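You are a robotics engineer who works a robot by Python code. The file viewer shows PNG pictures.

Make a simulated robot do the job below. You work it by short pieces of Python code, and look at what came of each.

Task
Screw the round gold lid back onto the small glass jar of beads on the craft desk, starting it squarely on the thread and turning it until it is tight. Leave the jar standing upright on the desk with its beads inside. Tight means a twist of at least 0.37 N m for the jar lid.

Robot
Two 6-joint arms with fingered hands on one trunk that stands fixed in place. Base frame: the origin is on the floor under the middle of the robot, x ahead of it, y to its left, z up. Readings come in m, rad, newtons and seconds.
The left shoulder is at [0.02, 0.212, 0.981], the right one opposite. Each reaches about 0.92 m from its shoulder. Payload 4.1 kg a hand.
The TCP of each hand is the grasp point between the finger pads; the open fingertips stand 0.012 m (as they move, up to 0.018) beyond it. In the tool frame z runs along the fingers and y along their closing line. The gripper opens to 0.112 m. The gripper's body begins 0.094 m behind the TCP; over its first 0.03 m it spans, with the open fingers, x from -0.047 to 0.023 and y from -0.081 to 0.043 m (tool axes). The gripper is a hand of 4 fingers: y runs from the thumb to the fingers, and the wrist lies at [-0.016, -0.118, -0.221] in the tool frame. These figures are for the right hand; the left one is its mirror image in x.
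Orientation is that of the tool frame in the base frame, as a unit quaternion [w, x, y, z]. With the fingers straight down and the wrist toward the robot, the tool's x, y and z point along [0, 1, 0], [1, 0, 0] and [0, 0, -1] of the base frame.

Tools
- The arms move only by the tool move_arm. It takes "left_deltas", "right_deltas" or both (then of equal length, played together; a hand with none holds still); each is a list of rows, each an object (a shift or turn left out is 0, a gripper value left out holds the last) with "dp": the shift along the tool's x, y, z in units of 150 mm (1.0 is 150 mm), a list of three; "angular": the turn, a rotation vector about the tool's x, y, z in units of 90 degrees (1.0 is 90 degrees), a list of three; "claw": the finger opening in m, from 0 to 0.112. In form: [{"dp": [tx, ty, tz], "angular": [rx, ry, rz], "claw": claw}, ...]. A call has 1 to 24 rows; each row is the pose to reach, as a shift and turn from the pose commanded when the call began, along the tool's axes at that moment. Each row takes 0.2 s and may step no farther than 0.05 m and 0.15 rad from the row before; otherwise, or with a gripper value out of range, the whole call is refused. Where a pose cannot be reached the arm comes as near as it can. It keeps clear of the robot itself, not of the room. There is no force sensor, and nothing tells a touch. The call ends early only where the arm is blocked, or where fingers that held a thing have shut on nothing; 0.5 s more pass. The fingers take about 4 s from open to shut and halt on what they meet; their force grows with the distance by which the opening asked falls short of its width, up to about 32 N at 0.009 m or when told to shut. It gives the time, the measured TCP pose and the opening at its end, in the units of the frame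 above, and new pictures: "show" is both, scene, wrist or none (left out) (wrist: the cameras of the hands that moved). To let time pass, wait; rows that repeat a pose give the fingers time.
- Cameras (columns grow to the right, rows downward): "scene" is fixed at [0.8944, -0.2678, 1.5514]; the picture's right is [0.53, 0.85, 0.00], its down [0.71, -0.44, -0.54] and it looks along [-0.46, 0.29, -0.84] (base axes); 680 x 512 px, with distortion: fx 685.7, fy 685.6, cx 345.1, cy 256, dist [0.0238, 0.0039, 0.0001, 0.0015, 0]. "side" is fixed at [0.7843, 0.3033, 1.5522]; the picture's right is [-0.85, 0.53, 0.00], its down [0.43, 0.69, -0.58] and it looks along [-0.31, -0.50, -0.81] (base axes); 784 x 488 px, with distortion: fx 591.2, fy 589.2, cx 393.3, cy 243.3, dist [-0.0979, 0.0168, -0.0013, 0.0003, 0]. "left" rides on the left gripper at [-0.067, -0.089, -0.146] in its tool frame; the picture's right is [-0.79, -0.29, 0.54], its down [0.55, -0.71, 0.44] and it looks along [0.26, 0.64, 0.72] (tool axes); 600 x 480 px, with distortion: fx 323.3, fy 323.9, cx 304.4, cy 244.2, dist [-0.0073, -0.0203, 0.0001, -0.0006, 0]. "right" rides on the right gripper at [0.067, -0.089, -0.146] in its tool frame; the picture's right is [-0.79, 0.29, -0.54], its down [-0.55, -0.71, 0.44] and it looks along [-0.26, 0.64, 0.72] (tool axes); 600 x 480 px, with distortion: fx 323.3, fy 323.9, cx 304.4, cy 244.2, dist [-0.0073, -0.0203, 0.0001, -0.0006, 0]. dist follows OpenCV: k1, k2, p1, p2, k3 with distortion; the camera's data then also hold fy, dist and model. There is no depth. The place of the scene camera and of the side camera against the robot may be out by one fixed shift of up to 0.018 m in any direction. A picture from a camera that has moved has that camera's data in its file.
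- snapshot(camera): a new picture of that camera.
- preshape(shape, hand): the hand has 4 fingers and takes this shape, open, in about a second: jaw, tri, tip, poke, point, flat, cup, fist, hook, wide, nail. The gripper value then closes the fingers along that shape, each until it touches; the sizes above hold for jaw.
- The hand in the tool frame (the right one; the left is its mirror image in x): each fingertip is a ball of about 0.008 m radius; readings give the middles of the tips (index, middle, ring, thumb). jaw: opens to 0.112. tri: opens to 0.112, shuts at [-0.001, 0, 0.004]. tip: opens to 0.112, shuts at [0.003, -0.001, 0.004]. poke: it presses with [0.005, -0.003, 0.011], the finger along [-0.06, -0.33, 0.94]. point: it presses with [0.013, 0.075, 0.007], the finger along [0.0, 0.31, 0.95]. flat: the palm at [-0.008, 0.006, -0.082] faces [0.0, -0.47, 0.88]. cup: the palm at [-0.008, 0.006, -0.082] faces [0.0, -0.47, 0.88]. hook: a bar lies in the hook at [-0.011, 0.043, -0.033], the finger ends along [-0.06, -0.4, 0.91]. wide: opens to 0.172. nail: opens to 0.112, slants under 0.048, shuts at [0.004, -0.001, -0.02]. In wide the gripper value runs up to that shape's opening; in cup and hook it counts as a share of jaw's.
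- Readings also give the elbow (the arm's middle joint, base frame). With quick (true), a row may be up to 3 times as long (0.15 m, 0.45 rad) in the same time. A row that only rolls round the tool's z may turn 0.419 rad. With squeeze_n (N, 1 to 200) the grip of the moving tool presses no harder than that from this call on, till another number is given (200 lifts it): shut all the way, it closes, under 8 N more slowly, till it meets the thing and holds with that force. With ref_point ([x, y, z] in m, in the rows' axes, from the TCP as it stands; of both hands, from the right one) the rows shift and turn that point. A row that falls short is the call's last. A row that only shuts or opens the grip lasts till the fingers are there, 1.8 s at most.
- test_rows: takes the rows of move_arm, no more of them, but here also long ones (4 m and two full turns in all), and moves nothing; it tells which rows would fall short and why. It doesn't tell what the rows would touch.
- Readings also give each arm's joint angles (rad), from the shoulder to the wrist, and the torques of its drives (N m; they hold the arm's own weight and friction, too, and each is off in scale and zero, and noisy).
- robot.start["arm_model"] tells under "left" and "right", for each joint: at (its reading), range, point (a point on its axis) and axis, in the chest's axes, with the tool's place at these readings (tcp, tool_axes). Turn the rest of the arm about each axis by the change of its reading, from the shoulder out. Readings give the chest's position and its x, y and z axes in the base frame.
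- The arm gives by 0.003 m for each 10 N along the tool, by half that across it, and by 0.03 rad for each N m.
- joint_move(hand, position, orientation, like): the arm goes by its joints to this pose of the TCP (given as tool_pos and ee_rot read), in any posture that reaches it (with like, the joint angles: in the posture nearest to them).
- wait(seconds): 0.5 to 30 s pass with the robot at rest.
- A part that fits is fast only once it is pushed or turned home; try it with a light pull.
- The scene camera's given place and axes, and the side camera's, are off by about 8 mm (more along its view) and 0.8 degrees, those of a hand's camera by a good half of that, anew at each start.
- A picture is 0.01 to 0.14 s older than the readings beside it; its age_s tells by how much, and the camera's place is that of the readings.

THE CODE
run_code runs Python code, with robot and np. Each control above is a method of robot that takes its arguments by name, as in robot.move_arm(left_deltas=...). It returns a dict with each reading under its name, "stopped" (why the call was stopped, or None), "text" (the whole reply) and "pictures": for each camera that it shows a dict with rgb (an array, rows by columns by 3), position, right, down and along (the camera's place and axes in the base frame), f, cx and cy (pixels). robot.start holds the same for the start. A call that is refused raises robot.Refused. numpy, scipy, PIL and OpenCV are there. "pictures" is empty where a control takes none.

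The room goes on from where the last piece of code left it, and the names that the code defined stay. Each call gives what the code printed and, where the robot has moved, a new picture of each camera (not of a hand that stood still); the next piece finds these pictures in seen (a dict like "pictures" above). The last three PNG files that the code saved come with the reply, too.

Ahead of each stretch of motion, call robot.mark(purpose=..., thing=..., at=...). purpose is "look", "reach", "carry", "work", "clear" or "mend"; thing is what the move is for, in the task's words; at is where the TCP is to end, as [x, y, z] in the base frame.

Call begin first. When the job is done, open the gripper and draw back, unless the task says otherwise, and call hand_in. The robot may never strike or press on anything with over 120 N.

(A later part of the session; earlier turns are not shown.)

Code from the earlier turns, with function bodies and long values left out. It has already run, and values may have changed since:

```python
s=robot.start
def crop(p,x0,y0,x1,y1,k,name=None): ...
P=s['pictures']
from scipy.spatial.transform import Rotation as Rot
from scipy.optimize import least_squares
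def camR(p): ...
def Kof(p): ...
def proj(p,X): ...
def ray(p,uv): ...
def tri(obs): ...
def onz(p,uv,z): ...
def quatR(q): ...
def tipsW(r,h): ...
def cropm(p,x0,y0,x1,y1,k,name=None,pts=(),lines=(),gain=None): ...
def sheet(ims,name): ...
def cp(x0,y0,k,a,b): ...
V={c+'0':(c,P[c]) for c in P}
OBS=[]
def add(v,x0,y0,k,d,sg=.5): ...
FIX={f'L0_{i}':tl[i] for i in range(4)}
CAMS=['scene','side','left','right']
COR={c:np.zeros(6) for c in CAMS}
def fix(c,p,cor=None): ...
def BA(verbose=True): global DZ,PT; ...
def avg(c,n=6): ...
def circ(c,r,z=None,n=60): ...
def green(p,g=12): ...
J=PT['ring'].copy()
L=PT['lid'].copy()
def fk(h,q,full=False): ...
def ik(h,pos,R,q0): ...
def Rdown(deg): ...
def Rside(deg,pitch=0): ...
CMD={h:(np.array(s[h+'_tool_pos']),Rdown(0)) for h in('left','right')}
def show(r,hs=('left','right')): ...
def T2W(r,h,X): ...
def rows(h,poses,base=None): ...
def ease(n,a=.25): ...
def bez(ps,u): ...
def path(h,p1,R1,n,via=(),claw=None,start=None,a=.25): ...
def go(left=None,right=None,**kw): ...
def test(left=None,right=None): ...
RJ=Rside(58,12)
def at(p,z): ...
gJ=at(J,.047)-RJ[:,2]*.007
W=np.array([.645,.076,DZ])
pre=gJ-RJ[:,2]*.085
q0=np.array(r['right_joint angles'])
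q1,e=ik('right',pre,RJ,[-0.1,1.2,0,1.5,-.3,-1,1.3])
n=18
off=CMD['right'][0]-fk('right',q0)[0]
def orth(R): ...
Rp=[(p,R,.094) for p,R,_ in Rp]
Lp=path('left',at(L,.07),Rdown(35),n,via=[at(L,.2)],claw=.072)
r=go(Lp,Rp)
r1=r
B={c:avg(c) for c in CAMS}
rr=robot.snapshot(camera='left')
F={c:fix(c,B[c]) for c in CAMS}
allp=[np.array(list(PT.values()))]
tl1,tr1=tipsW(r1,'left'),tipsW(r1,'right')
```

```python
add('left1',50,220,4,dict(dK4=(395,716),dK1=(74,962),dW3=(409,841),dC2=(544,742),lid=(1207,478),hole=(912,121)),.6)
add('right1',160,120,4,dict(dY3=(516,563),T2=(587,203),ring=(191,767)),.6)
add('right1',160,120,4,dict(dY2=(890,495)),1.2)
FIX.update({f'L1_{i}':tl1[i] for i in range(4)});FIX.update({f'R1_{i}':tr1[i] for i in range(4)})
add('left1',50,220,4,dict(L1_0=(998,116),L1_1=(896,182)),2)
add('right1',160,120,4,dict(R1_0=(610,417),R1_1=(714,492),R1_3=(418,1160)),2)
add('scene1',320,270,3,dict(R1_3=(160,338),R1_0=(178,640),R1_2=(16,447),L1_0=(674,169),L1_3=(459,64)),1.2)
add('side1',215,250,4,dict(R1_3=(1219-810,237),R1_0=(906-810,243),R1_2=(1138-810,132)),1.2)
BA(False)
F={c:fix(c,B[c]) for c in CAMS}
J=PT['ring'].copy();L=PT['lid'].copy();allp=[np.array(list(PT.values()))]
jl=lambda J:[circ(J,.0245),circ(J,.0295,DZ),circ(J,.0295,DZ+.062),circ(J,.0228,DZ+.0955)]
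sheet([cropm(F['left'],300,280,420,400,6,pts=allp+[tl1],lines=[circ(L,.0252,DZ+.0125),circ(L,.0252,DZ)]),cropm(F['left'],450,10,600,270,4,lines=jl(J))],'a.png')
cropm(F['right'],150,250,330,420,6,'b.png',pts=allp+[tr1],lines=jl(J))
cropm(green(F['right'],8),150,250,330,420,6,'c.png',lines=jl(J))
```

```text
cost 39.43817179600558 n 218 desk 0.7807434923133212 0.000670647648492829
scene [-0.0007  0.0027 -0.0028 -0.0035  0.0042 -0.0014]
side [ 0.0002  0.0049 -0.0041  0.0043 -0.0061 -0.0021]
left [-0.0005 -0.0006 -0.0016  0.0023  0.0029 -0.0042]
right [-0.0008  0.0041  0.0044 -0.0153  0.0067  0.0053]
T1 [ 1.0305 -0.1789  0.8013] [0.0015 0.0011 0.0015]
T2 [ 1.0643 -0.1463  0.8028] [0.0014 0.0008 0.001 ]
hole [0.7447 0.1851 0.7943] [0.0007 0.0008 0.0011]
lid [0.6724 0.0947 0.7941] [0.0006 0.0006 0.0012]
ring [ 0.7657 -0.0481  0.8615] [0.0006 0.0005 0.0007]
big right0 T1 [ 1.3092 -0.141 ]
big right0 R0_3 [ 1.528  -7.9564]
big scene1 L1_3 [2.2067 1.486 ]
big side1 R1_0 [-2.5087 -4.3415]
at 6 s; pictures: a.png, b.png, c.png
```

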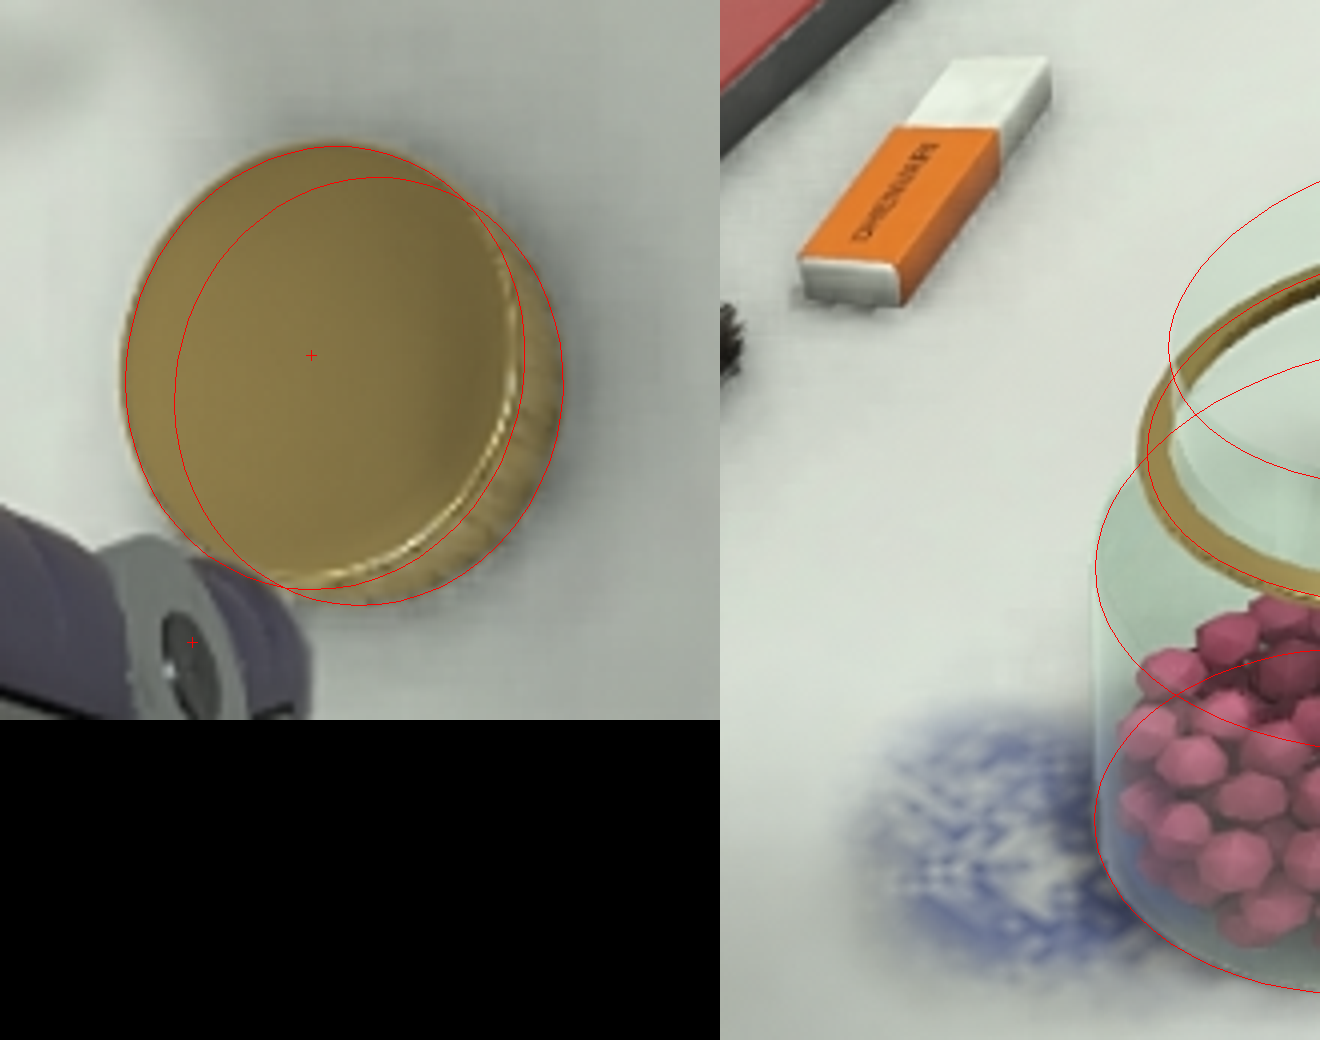

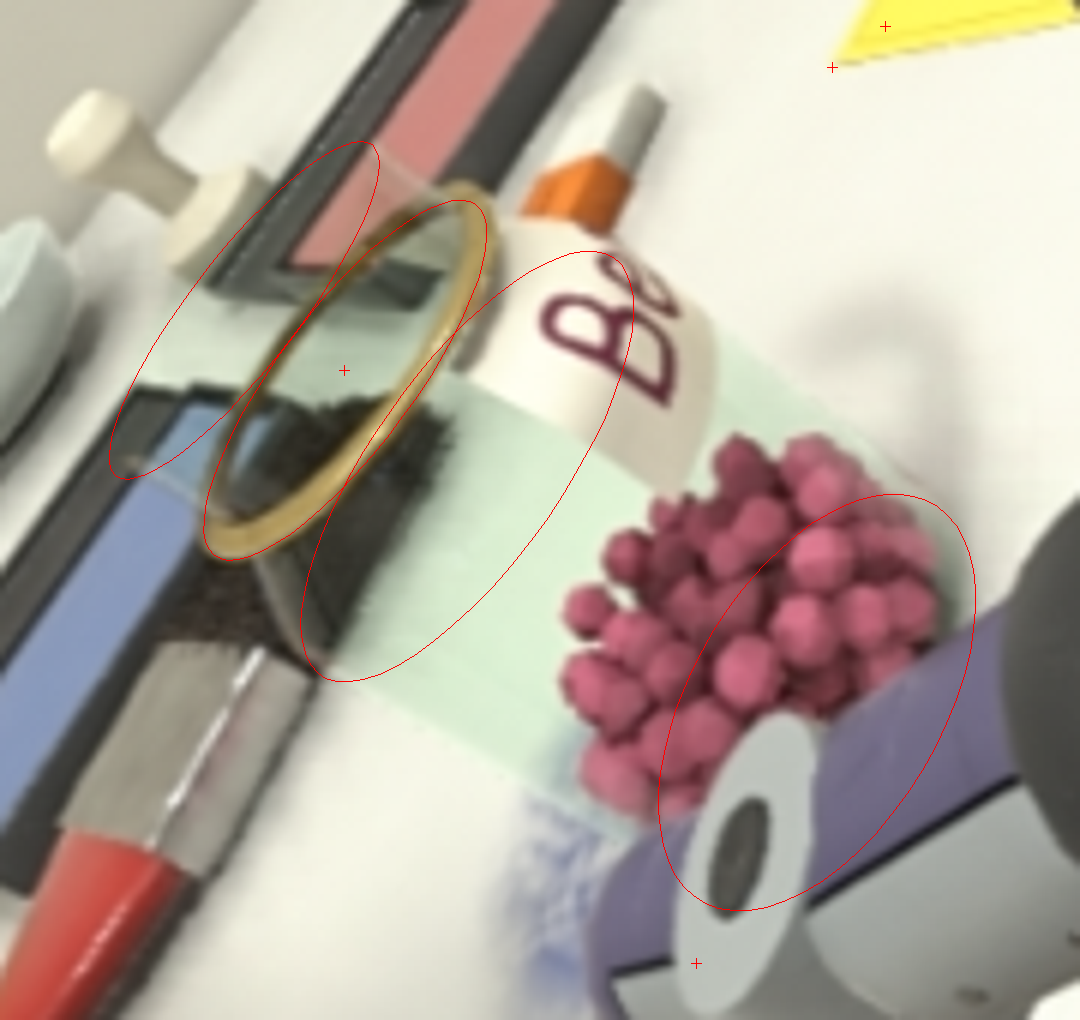

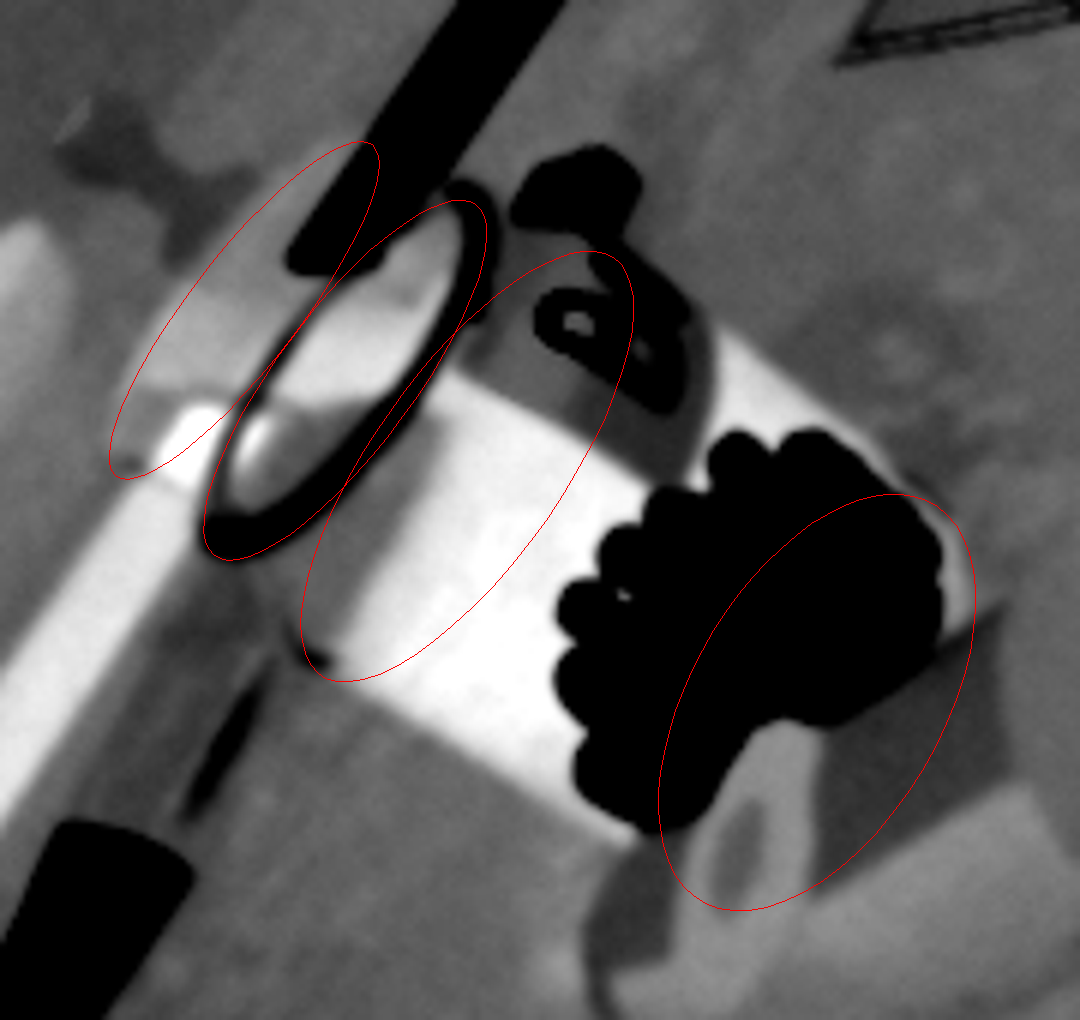

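```python
def meas(r,h): return np.array(r[h+'_tool_pos']),quatR(r[h+'_ee_rot'])
for h in('left','right'): CMD[h]=meas(r1,h)
J[:2]=[.766,-.0485];J0=J.copy()
RL=Rdown(35);gL=at(L,.0148)-RL@np.array([.0005,.0007,0])
gJ=at(J,.045)-RJ[:,2]*.001
robot.mark(purpose='reach',thing='gold lid (left hand) and glass jar of beads (right hand)',at=gL.tolist())
Lp=path('left',gL,RL,8,via=[gL+[0,0,.025]],claw=.064)
Rp=path('right',gJ,RJ,8,via=[gJ-RJ[:,2]*.035],claw=.08)
r=go(Lp,Rp);show(r);r2=r
```

```text
t 7.9 stopped None
left pos [0.6718, 0.0925, 0.7942] err [-0.0003 -0.0014 -0.0013] rot err [0.0028 0.0053 0.0013] w 0.0636
   tips [[-0.0107, 0.0403, 0.0051], [0.0111, 0.0399, 0.0035], [0.0269, -0.0209, -0.0445], [-0.0004, -0.0406, 0.0029]]
   q [-0.33, 1.038, 0.0, 1.538, -1.419, 0.826, 2.012] tau [-7.02, -20.71, -0.94, -7.11, -0.72, 0.63, -0.07]
right pos [0.7674, -0.0494, 0.8273] err [ 0.0019 -0.0001  0.0013] rot err [ 0.0039 -0.0002 -0.0051] w 0.0793
   tips [[0.0106, 0.0481, 0.0045], [-0.0106, 0.0484, 0.0033], [-0.0276, -0.021, -0.0456], [-0.0001, -0.0488, 0.0029]]
   q [-0.103, 1.199, 0.0, 1.496, -0.222, -0.859, 1.206] tau [-7.82, -22.6, -0.15, -5.36, -0.62, -1.51, -0.13]
at 8 s; pictures: scene, right, left, side
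```

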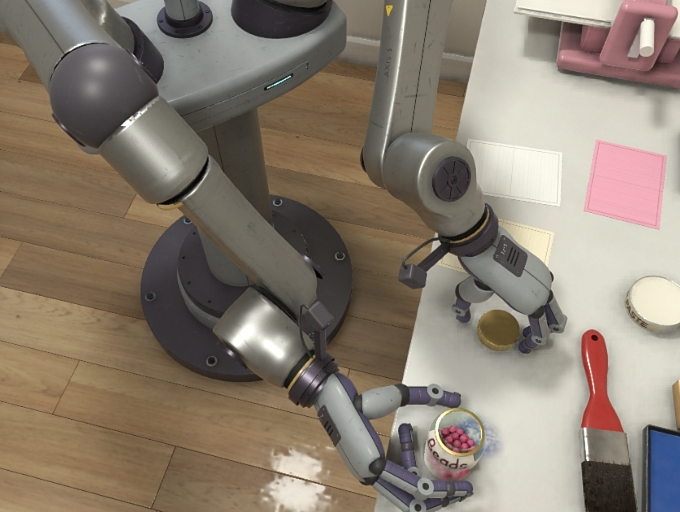

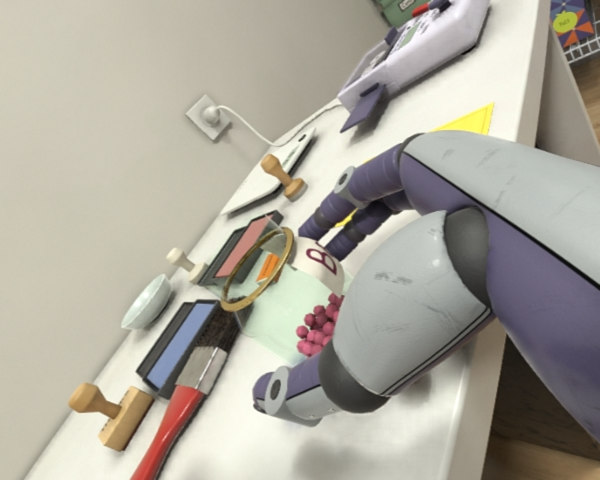

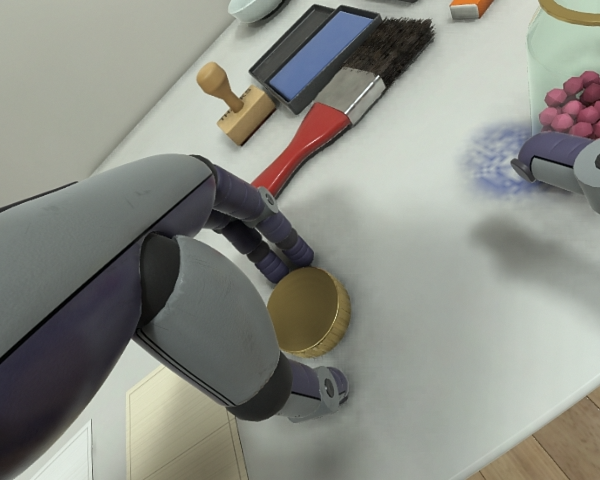

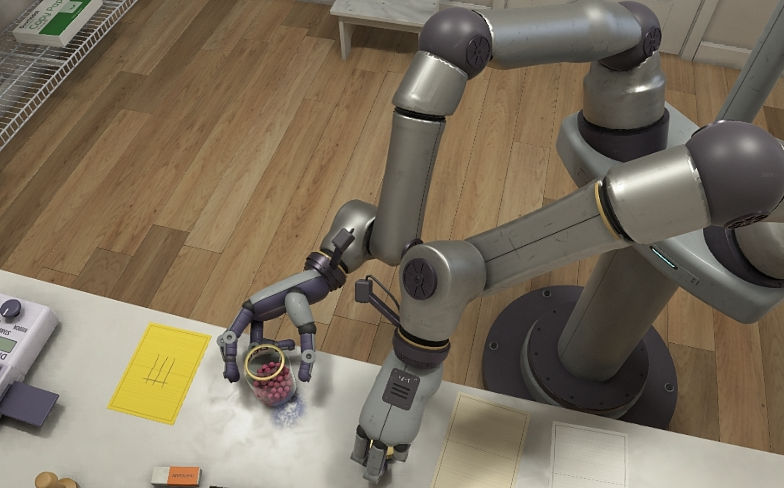

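```python
def rebase(r,h,w=.6):
    p,R=meas(r,h);p0,R0=CMD[h]
    CMD[h]=(p0+w*(p-p0),Rot.from_rotvec(w*Rot.from_matrix(R@R0.T).as_rotvec()).as_matrix()@R0)
for h in('left','right'): rebase(r2,h,.7)
C={c:avg(c) for c in CAMS};F={c:fix(c,C[c]) for c in CAMS}
tl2,tr2=tipsW(r2,'left'),tipsW(r2,'right')
def W2T(r,h,X):
    p,R=meas(r,h);return (np.array(X)-p)@R
print(W2T(r2,'left',at(L,.009)),W2T(r2,'right',at(J,.046)),tl2[:,2]-DZ,tr2[:,2]-DZ)
cropm(F['left'],230,220,390,430,6,'a.png',pts=[tl2],lines=[circ(L,.0254,DZ+.0125),circ(L,.0254,DZ)])
cropm(F['right'],180,190,380,430,5,'b.png',pts=[tr2],lines=jl(J))
sheet([cropm(F['scene'],390,280,570,512,4,pts=[tl2,tr2]),cropm(F['side'],210,300,340,420,6,pts=[tl2,tr2])],'c.png')
```

```text
[0.0015 0.0018 0.0045] [-0.0005 -0.0017  0.0001] [0.0082 0.0099 0.0582 0.0107] [0.0559 0.0354 0.0289 0.046 ]
at 8 s; pictures: a.png, b.png, c.png
```

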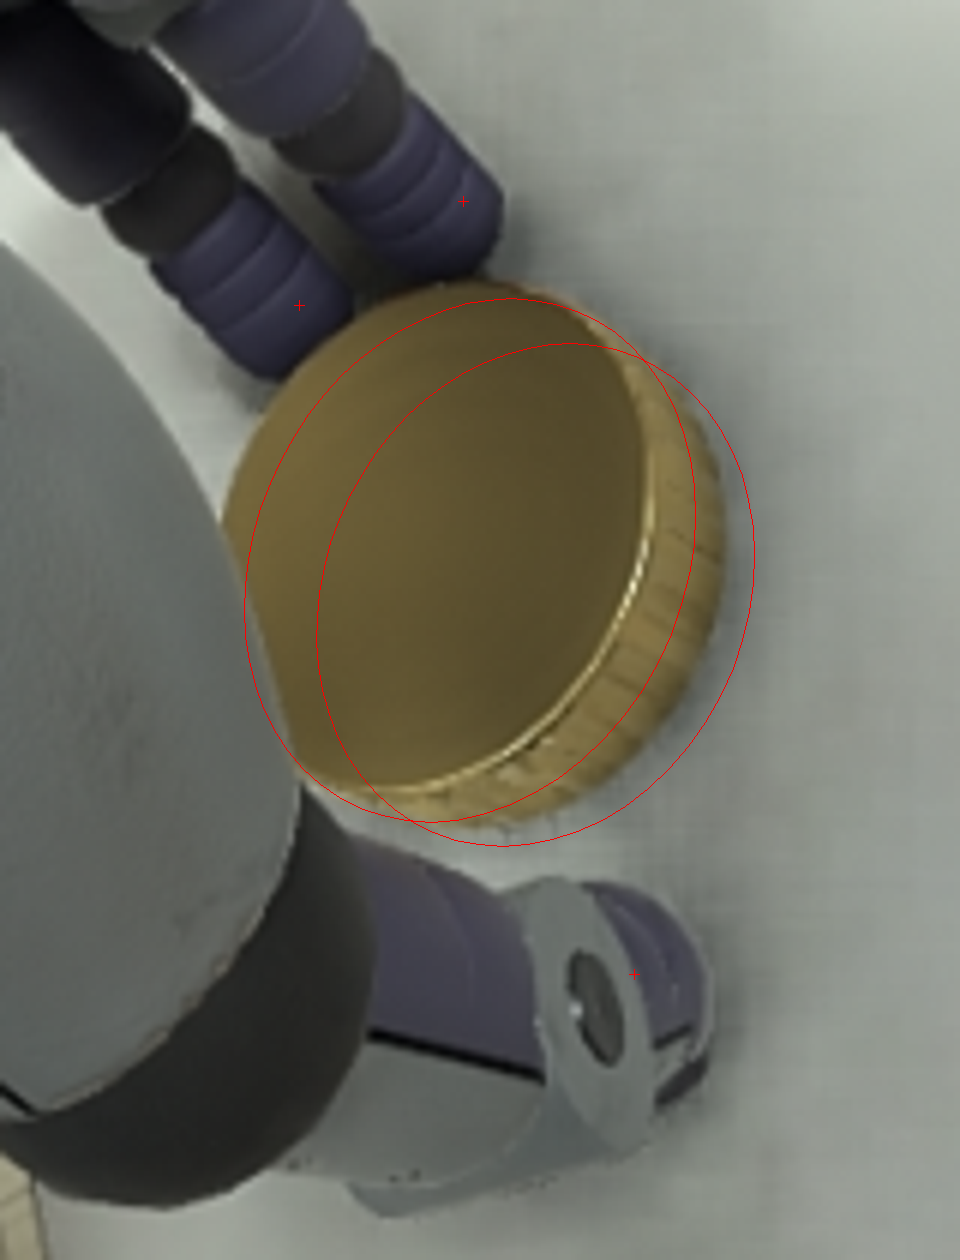

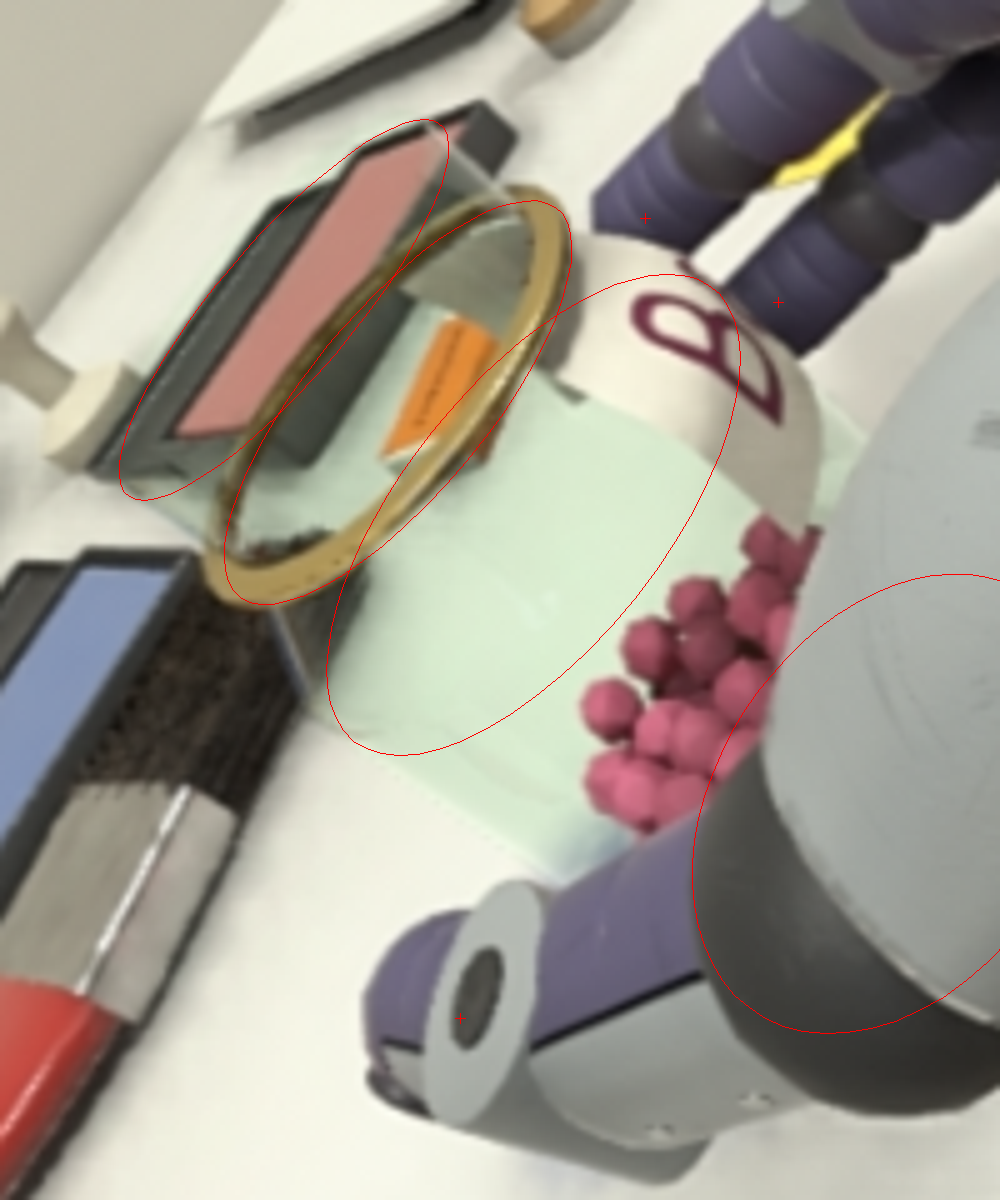

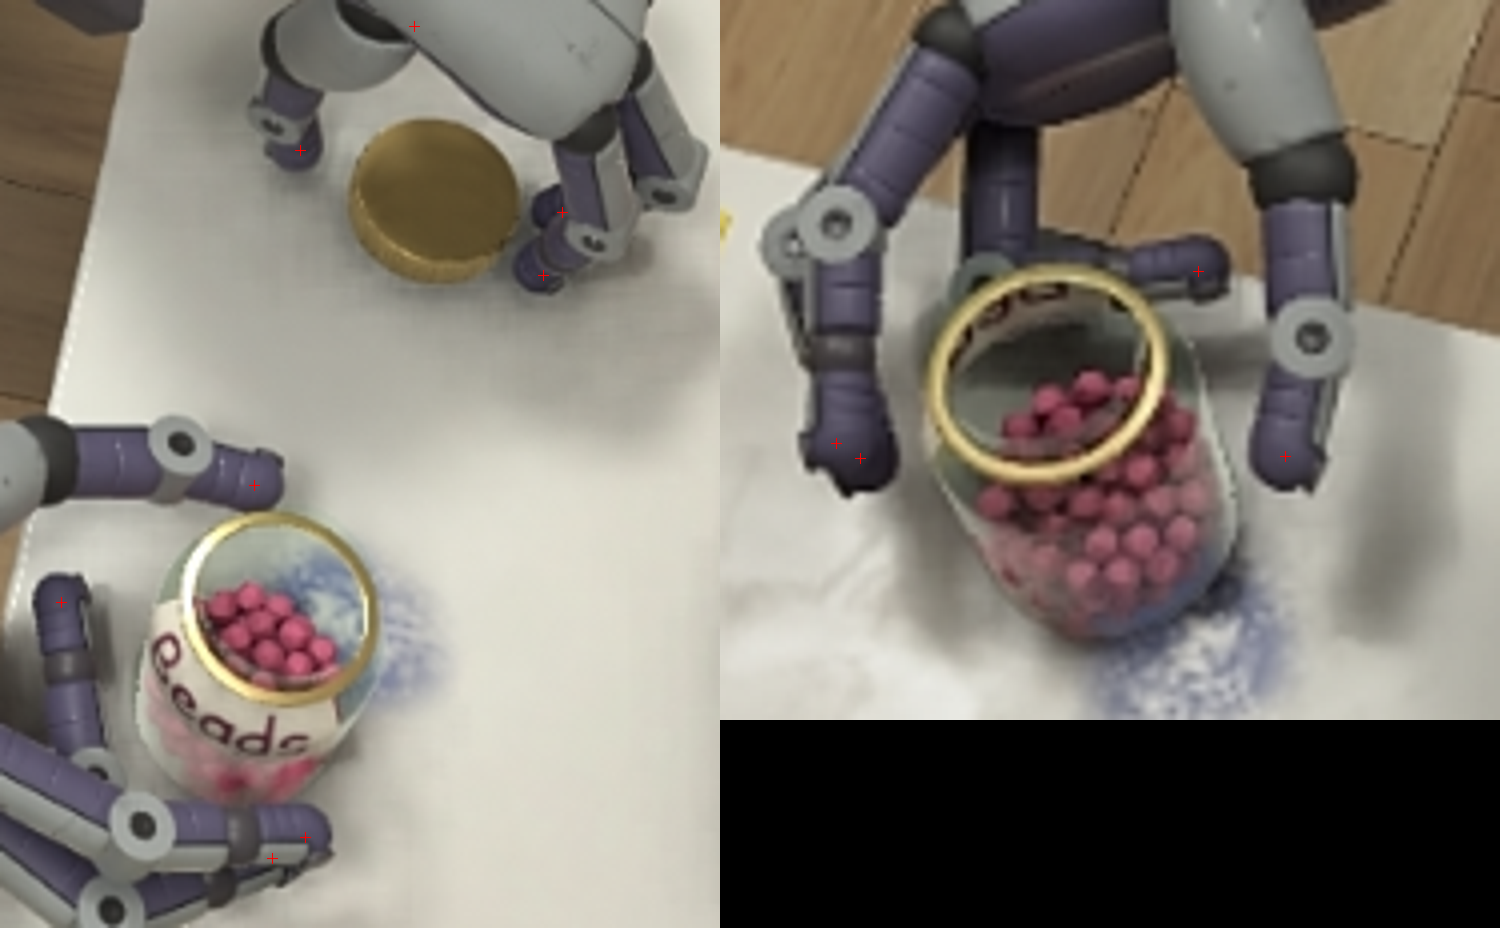

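```python
allp=[np.array(list(PT.values()))]
cropm(F['left'],30,340,300,480,5,'a.png',pts=allp)
cropm(F['right'],320,60,520,160,6,'b.png',pts=allp)
sheet([cropm(F['left'],180,0,600,200,3,lines=jl(J))],'c.png')
for c,rr_,pp in(('left',s,P),('left',r1,B),('left',r2,C),('right',s,P),('right',r1,B),('right',r2,C)):
    p,R=meas(rr_,c);print(c,W2T(rr_,c,pp[c]['position']),Rot.from_matrix(R.T@camR(pp[c])).as_rotvec(),'fk',fk(c,rr_[c+'_joint angles'])[0]-p,Rot.from_matrix(fk(c,rr_[c+'_joint angles'])[1]@R.T).as_rotvec())
```

```text
left [-0.0682 -0.0885 -0.1465] [-0.6096 -0.8247 -2.4656] fk [0.0013 0.0001 0.0005] [-0.0002 -0.0004  0.0002]
left [-0.0683 -0.0918 -0.1453] [-0.614  -0.8245 -2.464 ] fk [-0.0004 -0.0003 -0.0004] [ 0.0035  0.0002 -0.0002]
left [-0.0655 -0.0902 -0.1484] [-0.6065 -0.8262 -2.4656] fk [-0.0015 -0.0004  0.0002] [ 0.0004 -0.0018 -0.0022]
right [ 0.0662 -0.0909 -0.1457] [-0.6084  0.8271  2.4663] fk [-0.0006 -0.0002 -0.0007] [-0.0002  0.0002  0.0009]
right [ 0.0678 -0.0879 -0.1456] [-0.6076  0.8251  2.4667] fk [0.001  0.001  0.0008] [ 0.001  -0.0005  0.0006]
right [ 0.068  -0.0884 -0.1469] [-0.6083  0.8219  2.4666] fk [ 0.0001 -0.0007 -0.0004] [ 0.001  -0.0009  0.0003]
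at 8 s; pictures: a.png, b.png, c.png
```

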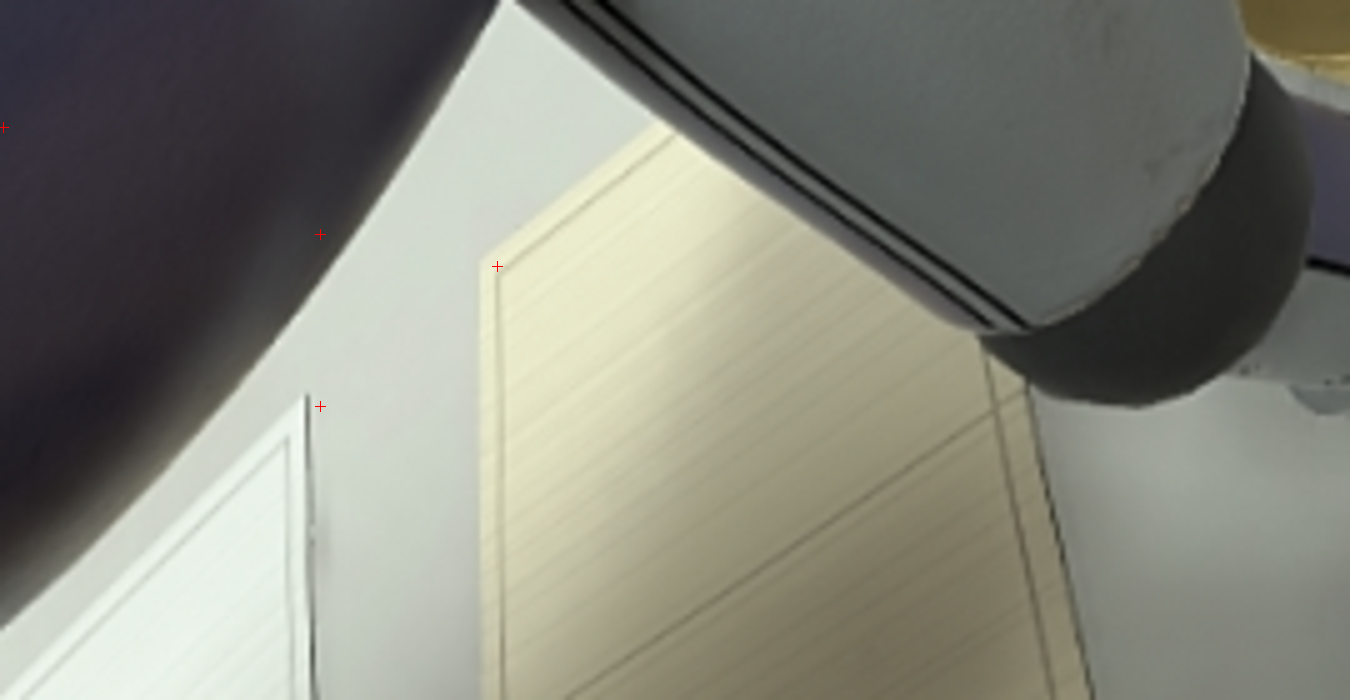

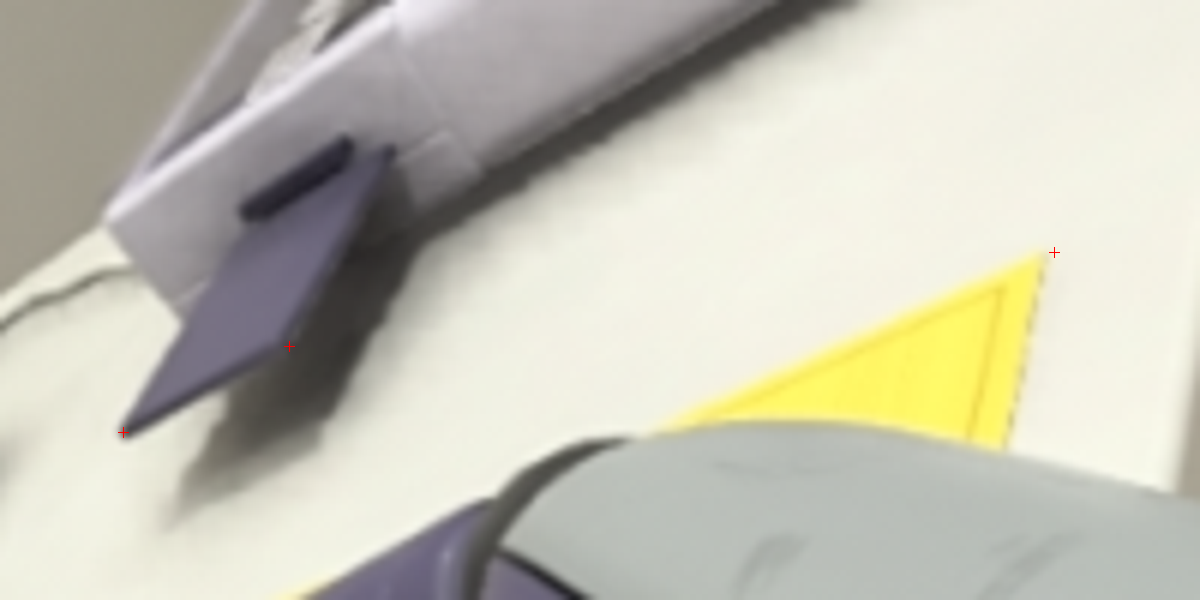

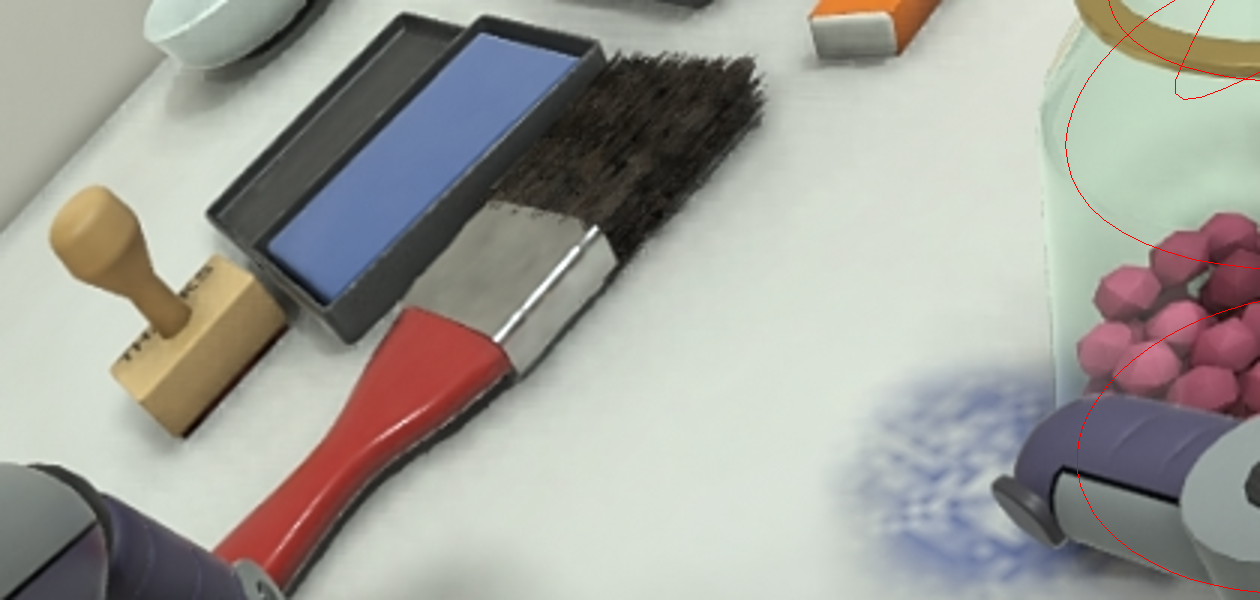

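```python
MNT=dict(left=(np.array([-.067,-.0895,-.1463]),Rot.from_rotvec([-.609,-.825,-2.4657]).as_matrix()),right=(np.array([.067,-.0895,-.1463]),Rot.from_rotvec([-.609,.825,2.4657]).as_matrix()))
def tool(r,h):
    p,R=meas(r,h);p2,R2=fk(h,r[h+'_joint angles']);return (p+p2)/2,orth(R+R2)
def mounted(h,pic,pose):
    q=dict(pic);p,R=pose;q['position']=p+R@MNT[h][0];q['right'],q['down'],q['along']=(R@MNT[h][1]).T;return q
POSE={}
for i,(rr_,pp) in enumerate(((s,P),(r1,B),(r2,C))):
    for c in CAMS: V[f'{c}{i}']=(c,pp[c])
    for h in('left','right'):
        POSE[f'{h}{i}']=tool(rr_,h)
        for k in range(4): FIX[f'{h[0].upper()}{i}_{k}']=(f'{h}{i}',np.array(rr_[h+'_fingertips'][k]))
add('left2',30,340,5,dict(dC2=(479,258),dW3=(307,394)),.6)
add('left2',230,220,6,dict(lid=(438,522)),.8)
add('left2',230,220,6,dict(L2_0=(432,212),L2_1=(280,312)),2)
add('right2',320,60,6,dict(dY1=(1047,249),T2=(122,434),T1=(281,343)),.6)
add('right2',180,190,5,dict(ring=(390,393)),.8)
add('scene2',390,280,4,dict(L2_3=(296,146),L2_0=(539,268),R2_3=(254,480),R2_2=(61,600)),1.2)
add('side2',210,300,6,dict(R2_3=(1285-720,457),R2_2=(1197-720,267)),1.2)
def BA(verbose=False):
    global DZ,PT,POSEF
    names=sorted({o[1] for o in OBS if o[1] not in FIX});pk=list(POSE)
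    X0=[PT[n] if n in PT else tri([(V[v][1],uv) for v,m,uv,_ in OBS if m==n])[0] for n in names]
    k=25+6*len(pk)
    def un(x): return {c:x[6*i:6*i+6] for i,c in enumerate(CAMS)},x[24],dict(zip(pk,x[25:k].reshape(-1,6))),dict(zip(names,x[k:].reshape(-1,3)))
    byv={v:[o for o in OBS if o[0]==v] for v in V}
    def poses(e): return {v:(POSE[v][0]+e[v][:3],Rot.from_rotvec(e[v][3:]).as_matrix()@POSE[v][1]) for v in pk}
    def res(x):
        cor,dz,e,pt=un(x);ps=poses(e);r=[]
        pt.update({n:ps[v][0]+ps[v][1]@t for n,(v,t) in FIX.items()})
        for v,os_ in byv.items():
            if not os_: continue
            c,p=V[v];q=fix(c,mounted(c,p,ps[v]) if v in ps else p,cor[c])
            r+=list(((proj(q,np.array([pt[o[1]] for o in os_]))-np.array([o[2] for o in os_]))/np.array([[o[3]] for o in os_])).ravel())
        for c in CAMS: r+=list(cor[c]/([.008,.008,.011,.009,.009,.009] if c in('scene','side') else [.0025,.0025,.0035,.006,.006,.006]))
        for v in pk: r+=list(e[v]/[.0006,.0006,.0006,.0015,.0015,.0015])
        r+=[(pt[n][2]-dz)/.0003 for n in names if n[0]=='d']
        return np.array(r)
    sol=least_squares(res,np.r_[np.zeros(24),.781,np.zeros(6*len(pk)),np.ravel(X0)],x_scale=.01,loss='soft_l1',f_scale=2)
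    cor,DZ,e,PT=un(sol.x);COR.update(cor);POSEF=poses(e)
    sd=np.sqrt(np.diag(np.linalg.inv(sol.jac.T@sol.jac)));_,sdz,_,sp=un(sd)
    print('cost',sol.cost,'n',len(sol.fun),'desk',DZ,sdz)
    for c in CAMS: print(c,COR[c])
    for v in pk: print(v,e[v])
    for n in names:
        if verbose or n[0]!='d':print(n,PT[n],sp[n])
    i=0
    for v,os_ in byv.items():
        for o in os_:
            if np.hypot(*sol.fun[i:i+2])>2: print('big',v,o[1],sol.fun[i:i+2]*o[3])
            i+=2
BA()
J=PT['ring'].copy();L=PT['lid'].copy();J0=J.copy()
def inT(pose,X): return (np.array(X)-pose[0])@pose[1]
print(inT(POSEF['left2'],at(L,.009)),inT(POSEF['right2'],at(J,.046)),POSEF['left2'][0][2]-DZ)
```

```text
cost 36.503019700168856 n 284 desk 0.7806181348632186 0.0007557912235952168
scene [-0.0012  0.0026 -0.0031 -0.004   0.0056 -0.0011]
side [-0.0005  0.0045 -0.0048  0.0028 -0.0057 -0.0019]
left [ 0.0006 -0.0003 -0.0014  0.0032  0.0009 -0.0043]
right [-0.0013  0.0037  0.0055 -0.0138  0.0065  0.0063]
left0 [ 0.0008 -0.0001  0.      0.0001 -0.0004 -0.0004]
right0 [-0.0002 -0.0004 -0.0001 -0.0004 -0.0002 -0.0005]
left1 [-0.0003 -0.0007  0.0002  0.0002  0.0003  0.0002]
right1 [ 0.0002  0.0002 -0.0002  0.0002  0.      0.0003]
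left2 [-0.0005  0.0004 -0.0001 -0.0006 -0.0003  0.0003]
right2 [ 0.      0.0005  0.0002  0.0002  0.0003 -0.    ]
T1 [ 1.0312 -0.1781  0.8022] [0.0016 0.001  0.0011]
T2 [ 1.0653 -0.1458  0.8027] [0.0016 0.0009 0.001 ]
hole [0.7458 0.1858 0.7942] [0.0008 0.0009 0.0012]
lid [0.6737 0.0953 0.7933] [0.0006 0.0007 0.0011]
ring [ 0.7663 -0.0475  0.8612] [0.0007 0.0006 0.0007]
big right0 T1 [ 1.4531 -0.4121]
big side1 R1_0 [-2.4187 -4.424 ]
[0.0003 0.0041 0.0046] [-0.0005 -0.0019  0.001 ] 0.013559390917636027
at 8 s; pictures: none, as the robot has not moved
```

```python
p,R=CMD['left'];R2=R@Rot.from_rotvec([-.018,0,0]).as_matrix();p2=p+R@np.array([0,.003,.0005])
robot.mark(purpose='reach',thing='gold lid',at=p2.tolist())
r=go(left=[(p2,R2,.058),(p2,R2,0.)],squeeze_n=14);show(r,['left'])
p,R=CMD['right'];p2=p+R@np.array([0,-.0016,0])
robot.mark(purpose='reach',thing='glass jar of beads',at=p2.tolist())
r=go(right=[(p2,R,.07),(p2,R,0.)],squeeze_n=28);show(r);r3=r
```

```text
t 9.7 stopped None
left pos [0.6708, 0.0935, 0.7931] err [-0.0036 -0.0012 -0.001 ] rot err [ 0.0028  0.0054 -0.0013] w 0.0428
   tips [[-0.009, 0.0299, 0.0051], [0.0111, 0.0297, 0.0039], [0.0272, -0.023, -0.0533], [-0.0008, -0.0297, 0.0025]]
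   q [-0.326, 1.042, 0.0, 1.539, -1.443, 0.834, 2.028] tau [-6.58, -20.21, -1.0, -6.53, -0.79, 0.5, -0.03]
t 11.6 stopped None
left pos [0.6709, 0.0935, 0.7931] err [-0.0035 -0.0012 -0.001 ] rot err [0.0055 0.0062 0.0005] w 0.0429
   tips [[-0.0096, 0.0299, 0.0036], [0.0104, 0.0284, 0.0045], [0.0281, -0.0242, -0.0609], [-0.0008, -0.0297, 0.0025]]
   q [-0.326, 1.042, 0.0, 1.539, -1.443, 0.834, 2.028] tau [-6.65, -19.75, -0.81, -6.48, -0.72, 0.53, -0.04]
right pos [0.766, -0.0479, 0.8269] err [0.0005 0.0006 0.    ] rot err [ 0.0012 -0.0001 -0.0015] w 0.0492
   tips [[0.009, 0.0333, 0.0045], [-0.0111, 0.0332, 0.0039], [-0.0272, -0.0231, -0.0549], [0.0019, -0.0352, 0.0033]]
   q [-0.106, 1.197, 0.0, 1.501, -0.216, -0.862, 1.203] tau [-7.56, -22.14, -0.16, -5.99, -0.71, -1.6, -0.05]
at 12 s; pictures: scene, right, left, side
```

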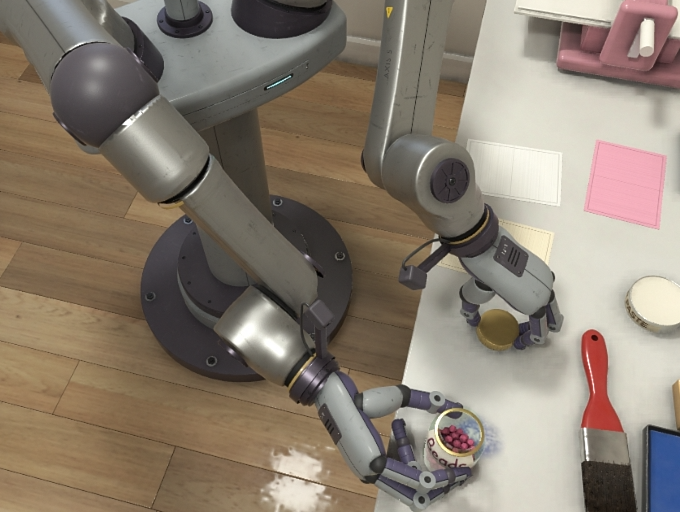

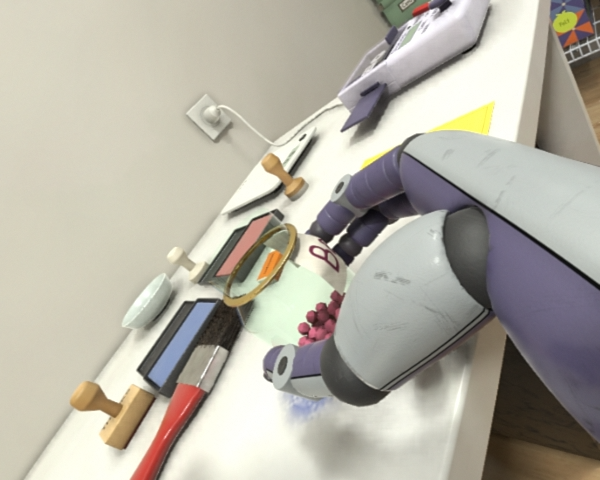

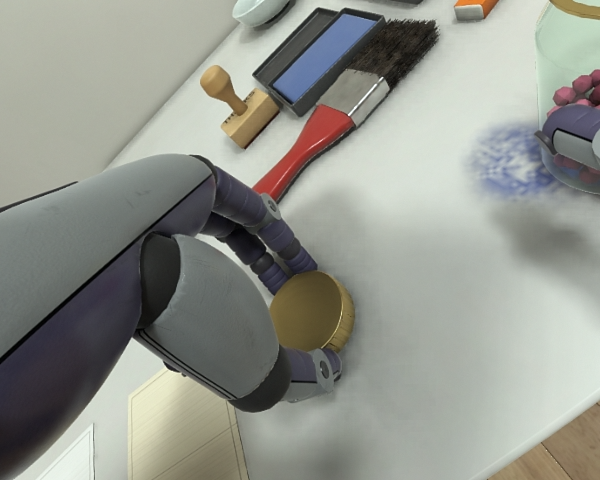

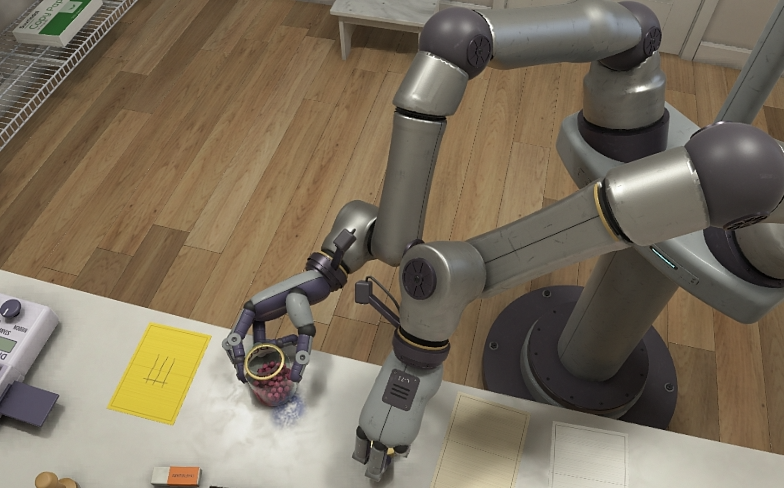

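```python
def views(r,n=4):
    raw={c:avg(c,n) for c in CAMS}
    return raw,{c:fix(c,mounted(c,raw[c],tool(r,c)) if c in MNT else raw[c]) for c in CAMS}
D,F=views(r3)
tl3,tr3=tipsW(r3,'left'),tipsW(r3,'right');print(tl3[:,2]-DZ,tr3[:,2]-DZ)
cropm(F['left'],230,220,390,430,6,'a.png',pts=[tl3],lines=[circ(L,.0254,DZ+.0125),circ(L,.0254,DZ)])
cropm(F['right'],180,190,380,430,5,'b.png',pts=[tr3],lines=jl(J))
sheet([cropm(F['scene'],390,280,570,512,4,pts=[tl3,tr3],lines=[circ(L,.0254,DZ+.0125),circ(J,.0245)]),cropm(F['side'],210,300,340,420,6,pts=[tl3,tr3],lines=[circ(J,.0245)])],'c.png')
```

```text
[0.0092 0.0085 0.0734 0.0096] [0.0541 0.0346 0.0309 0.0475]
at 12 s; pictures: a.png, b.png, c.png
```

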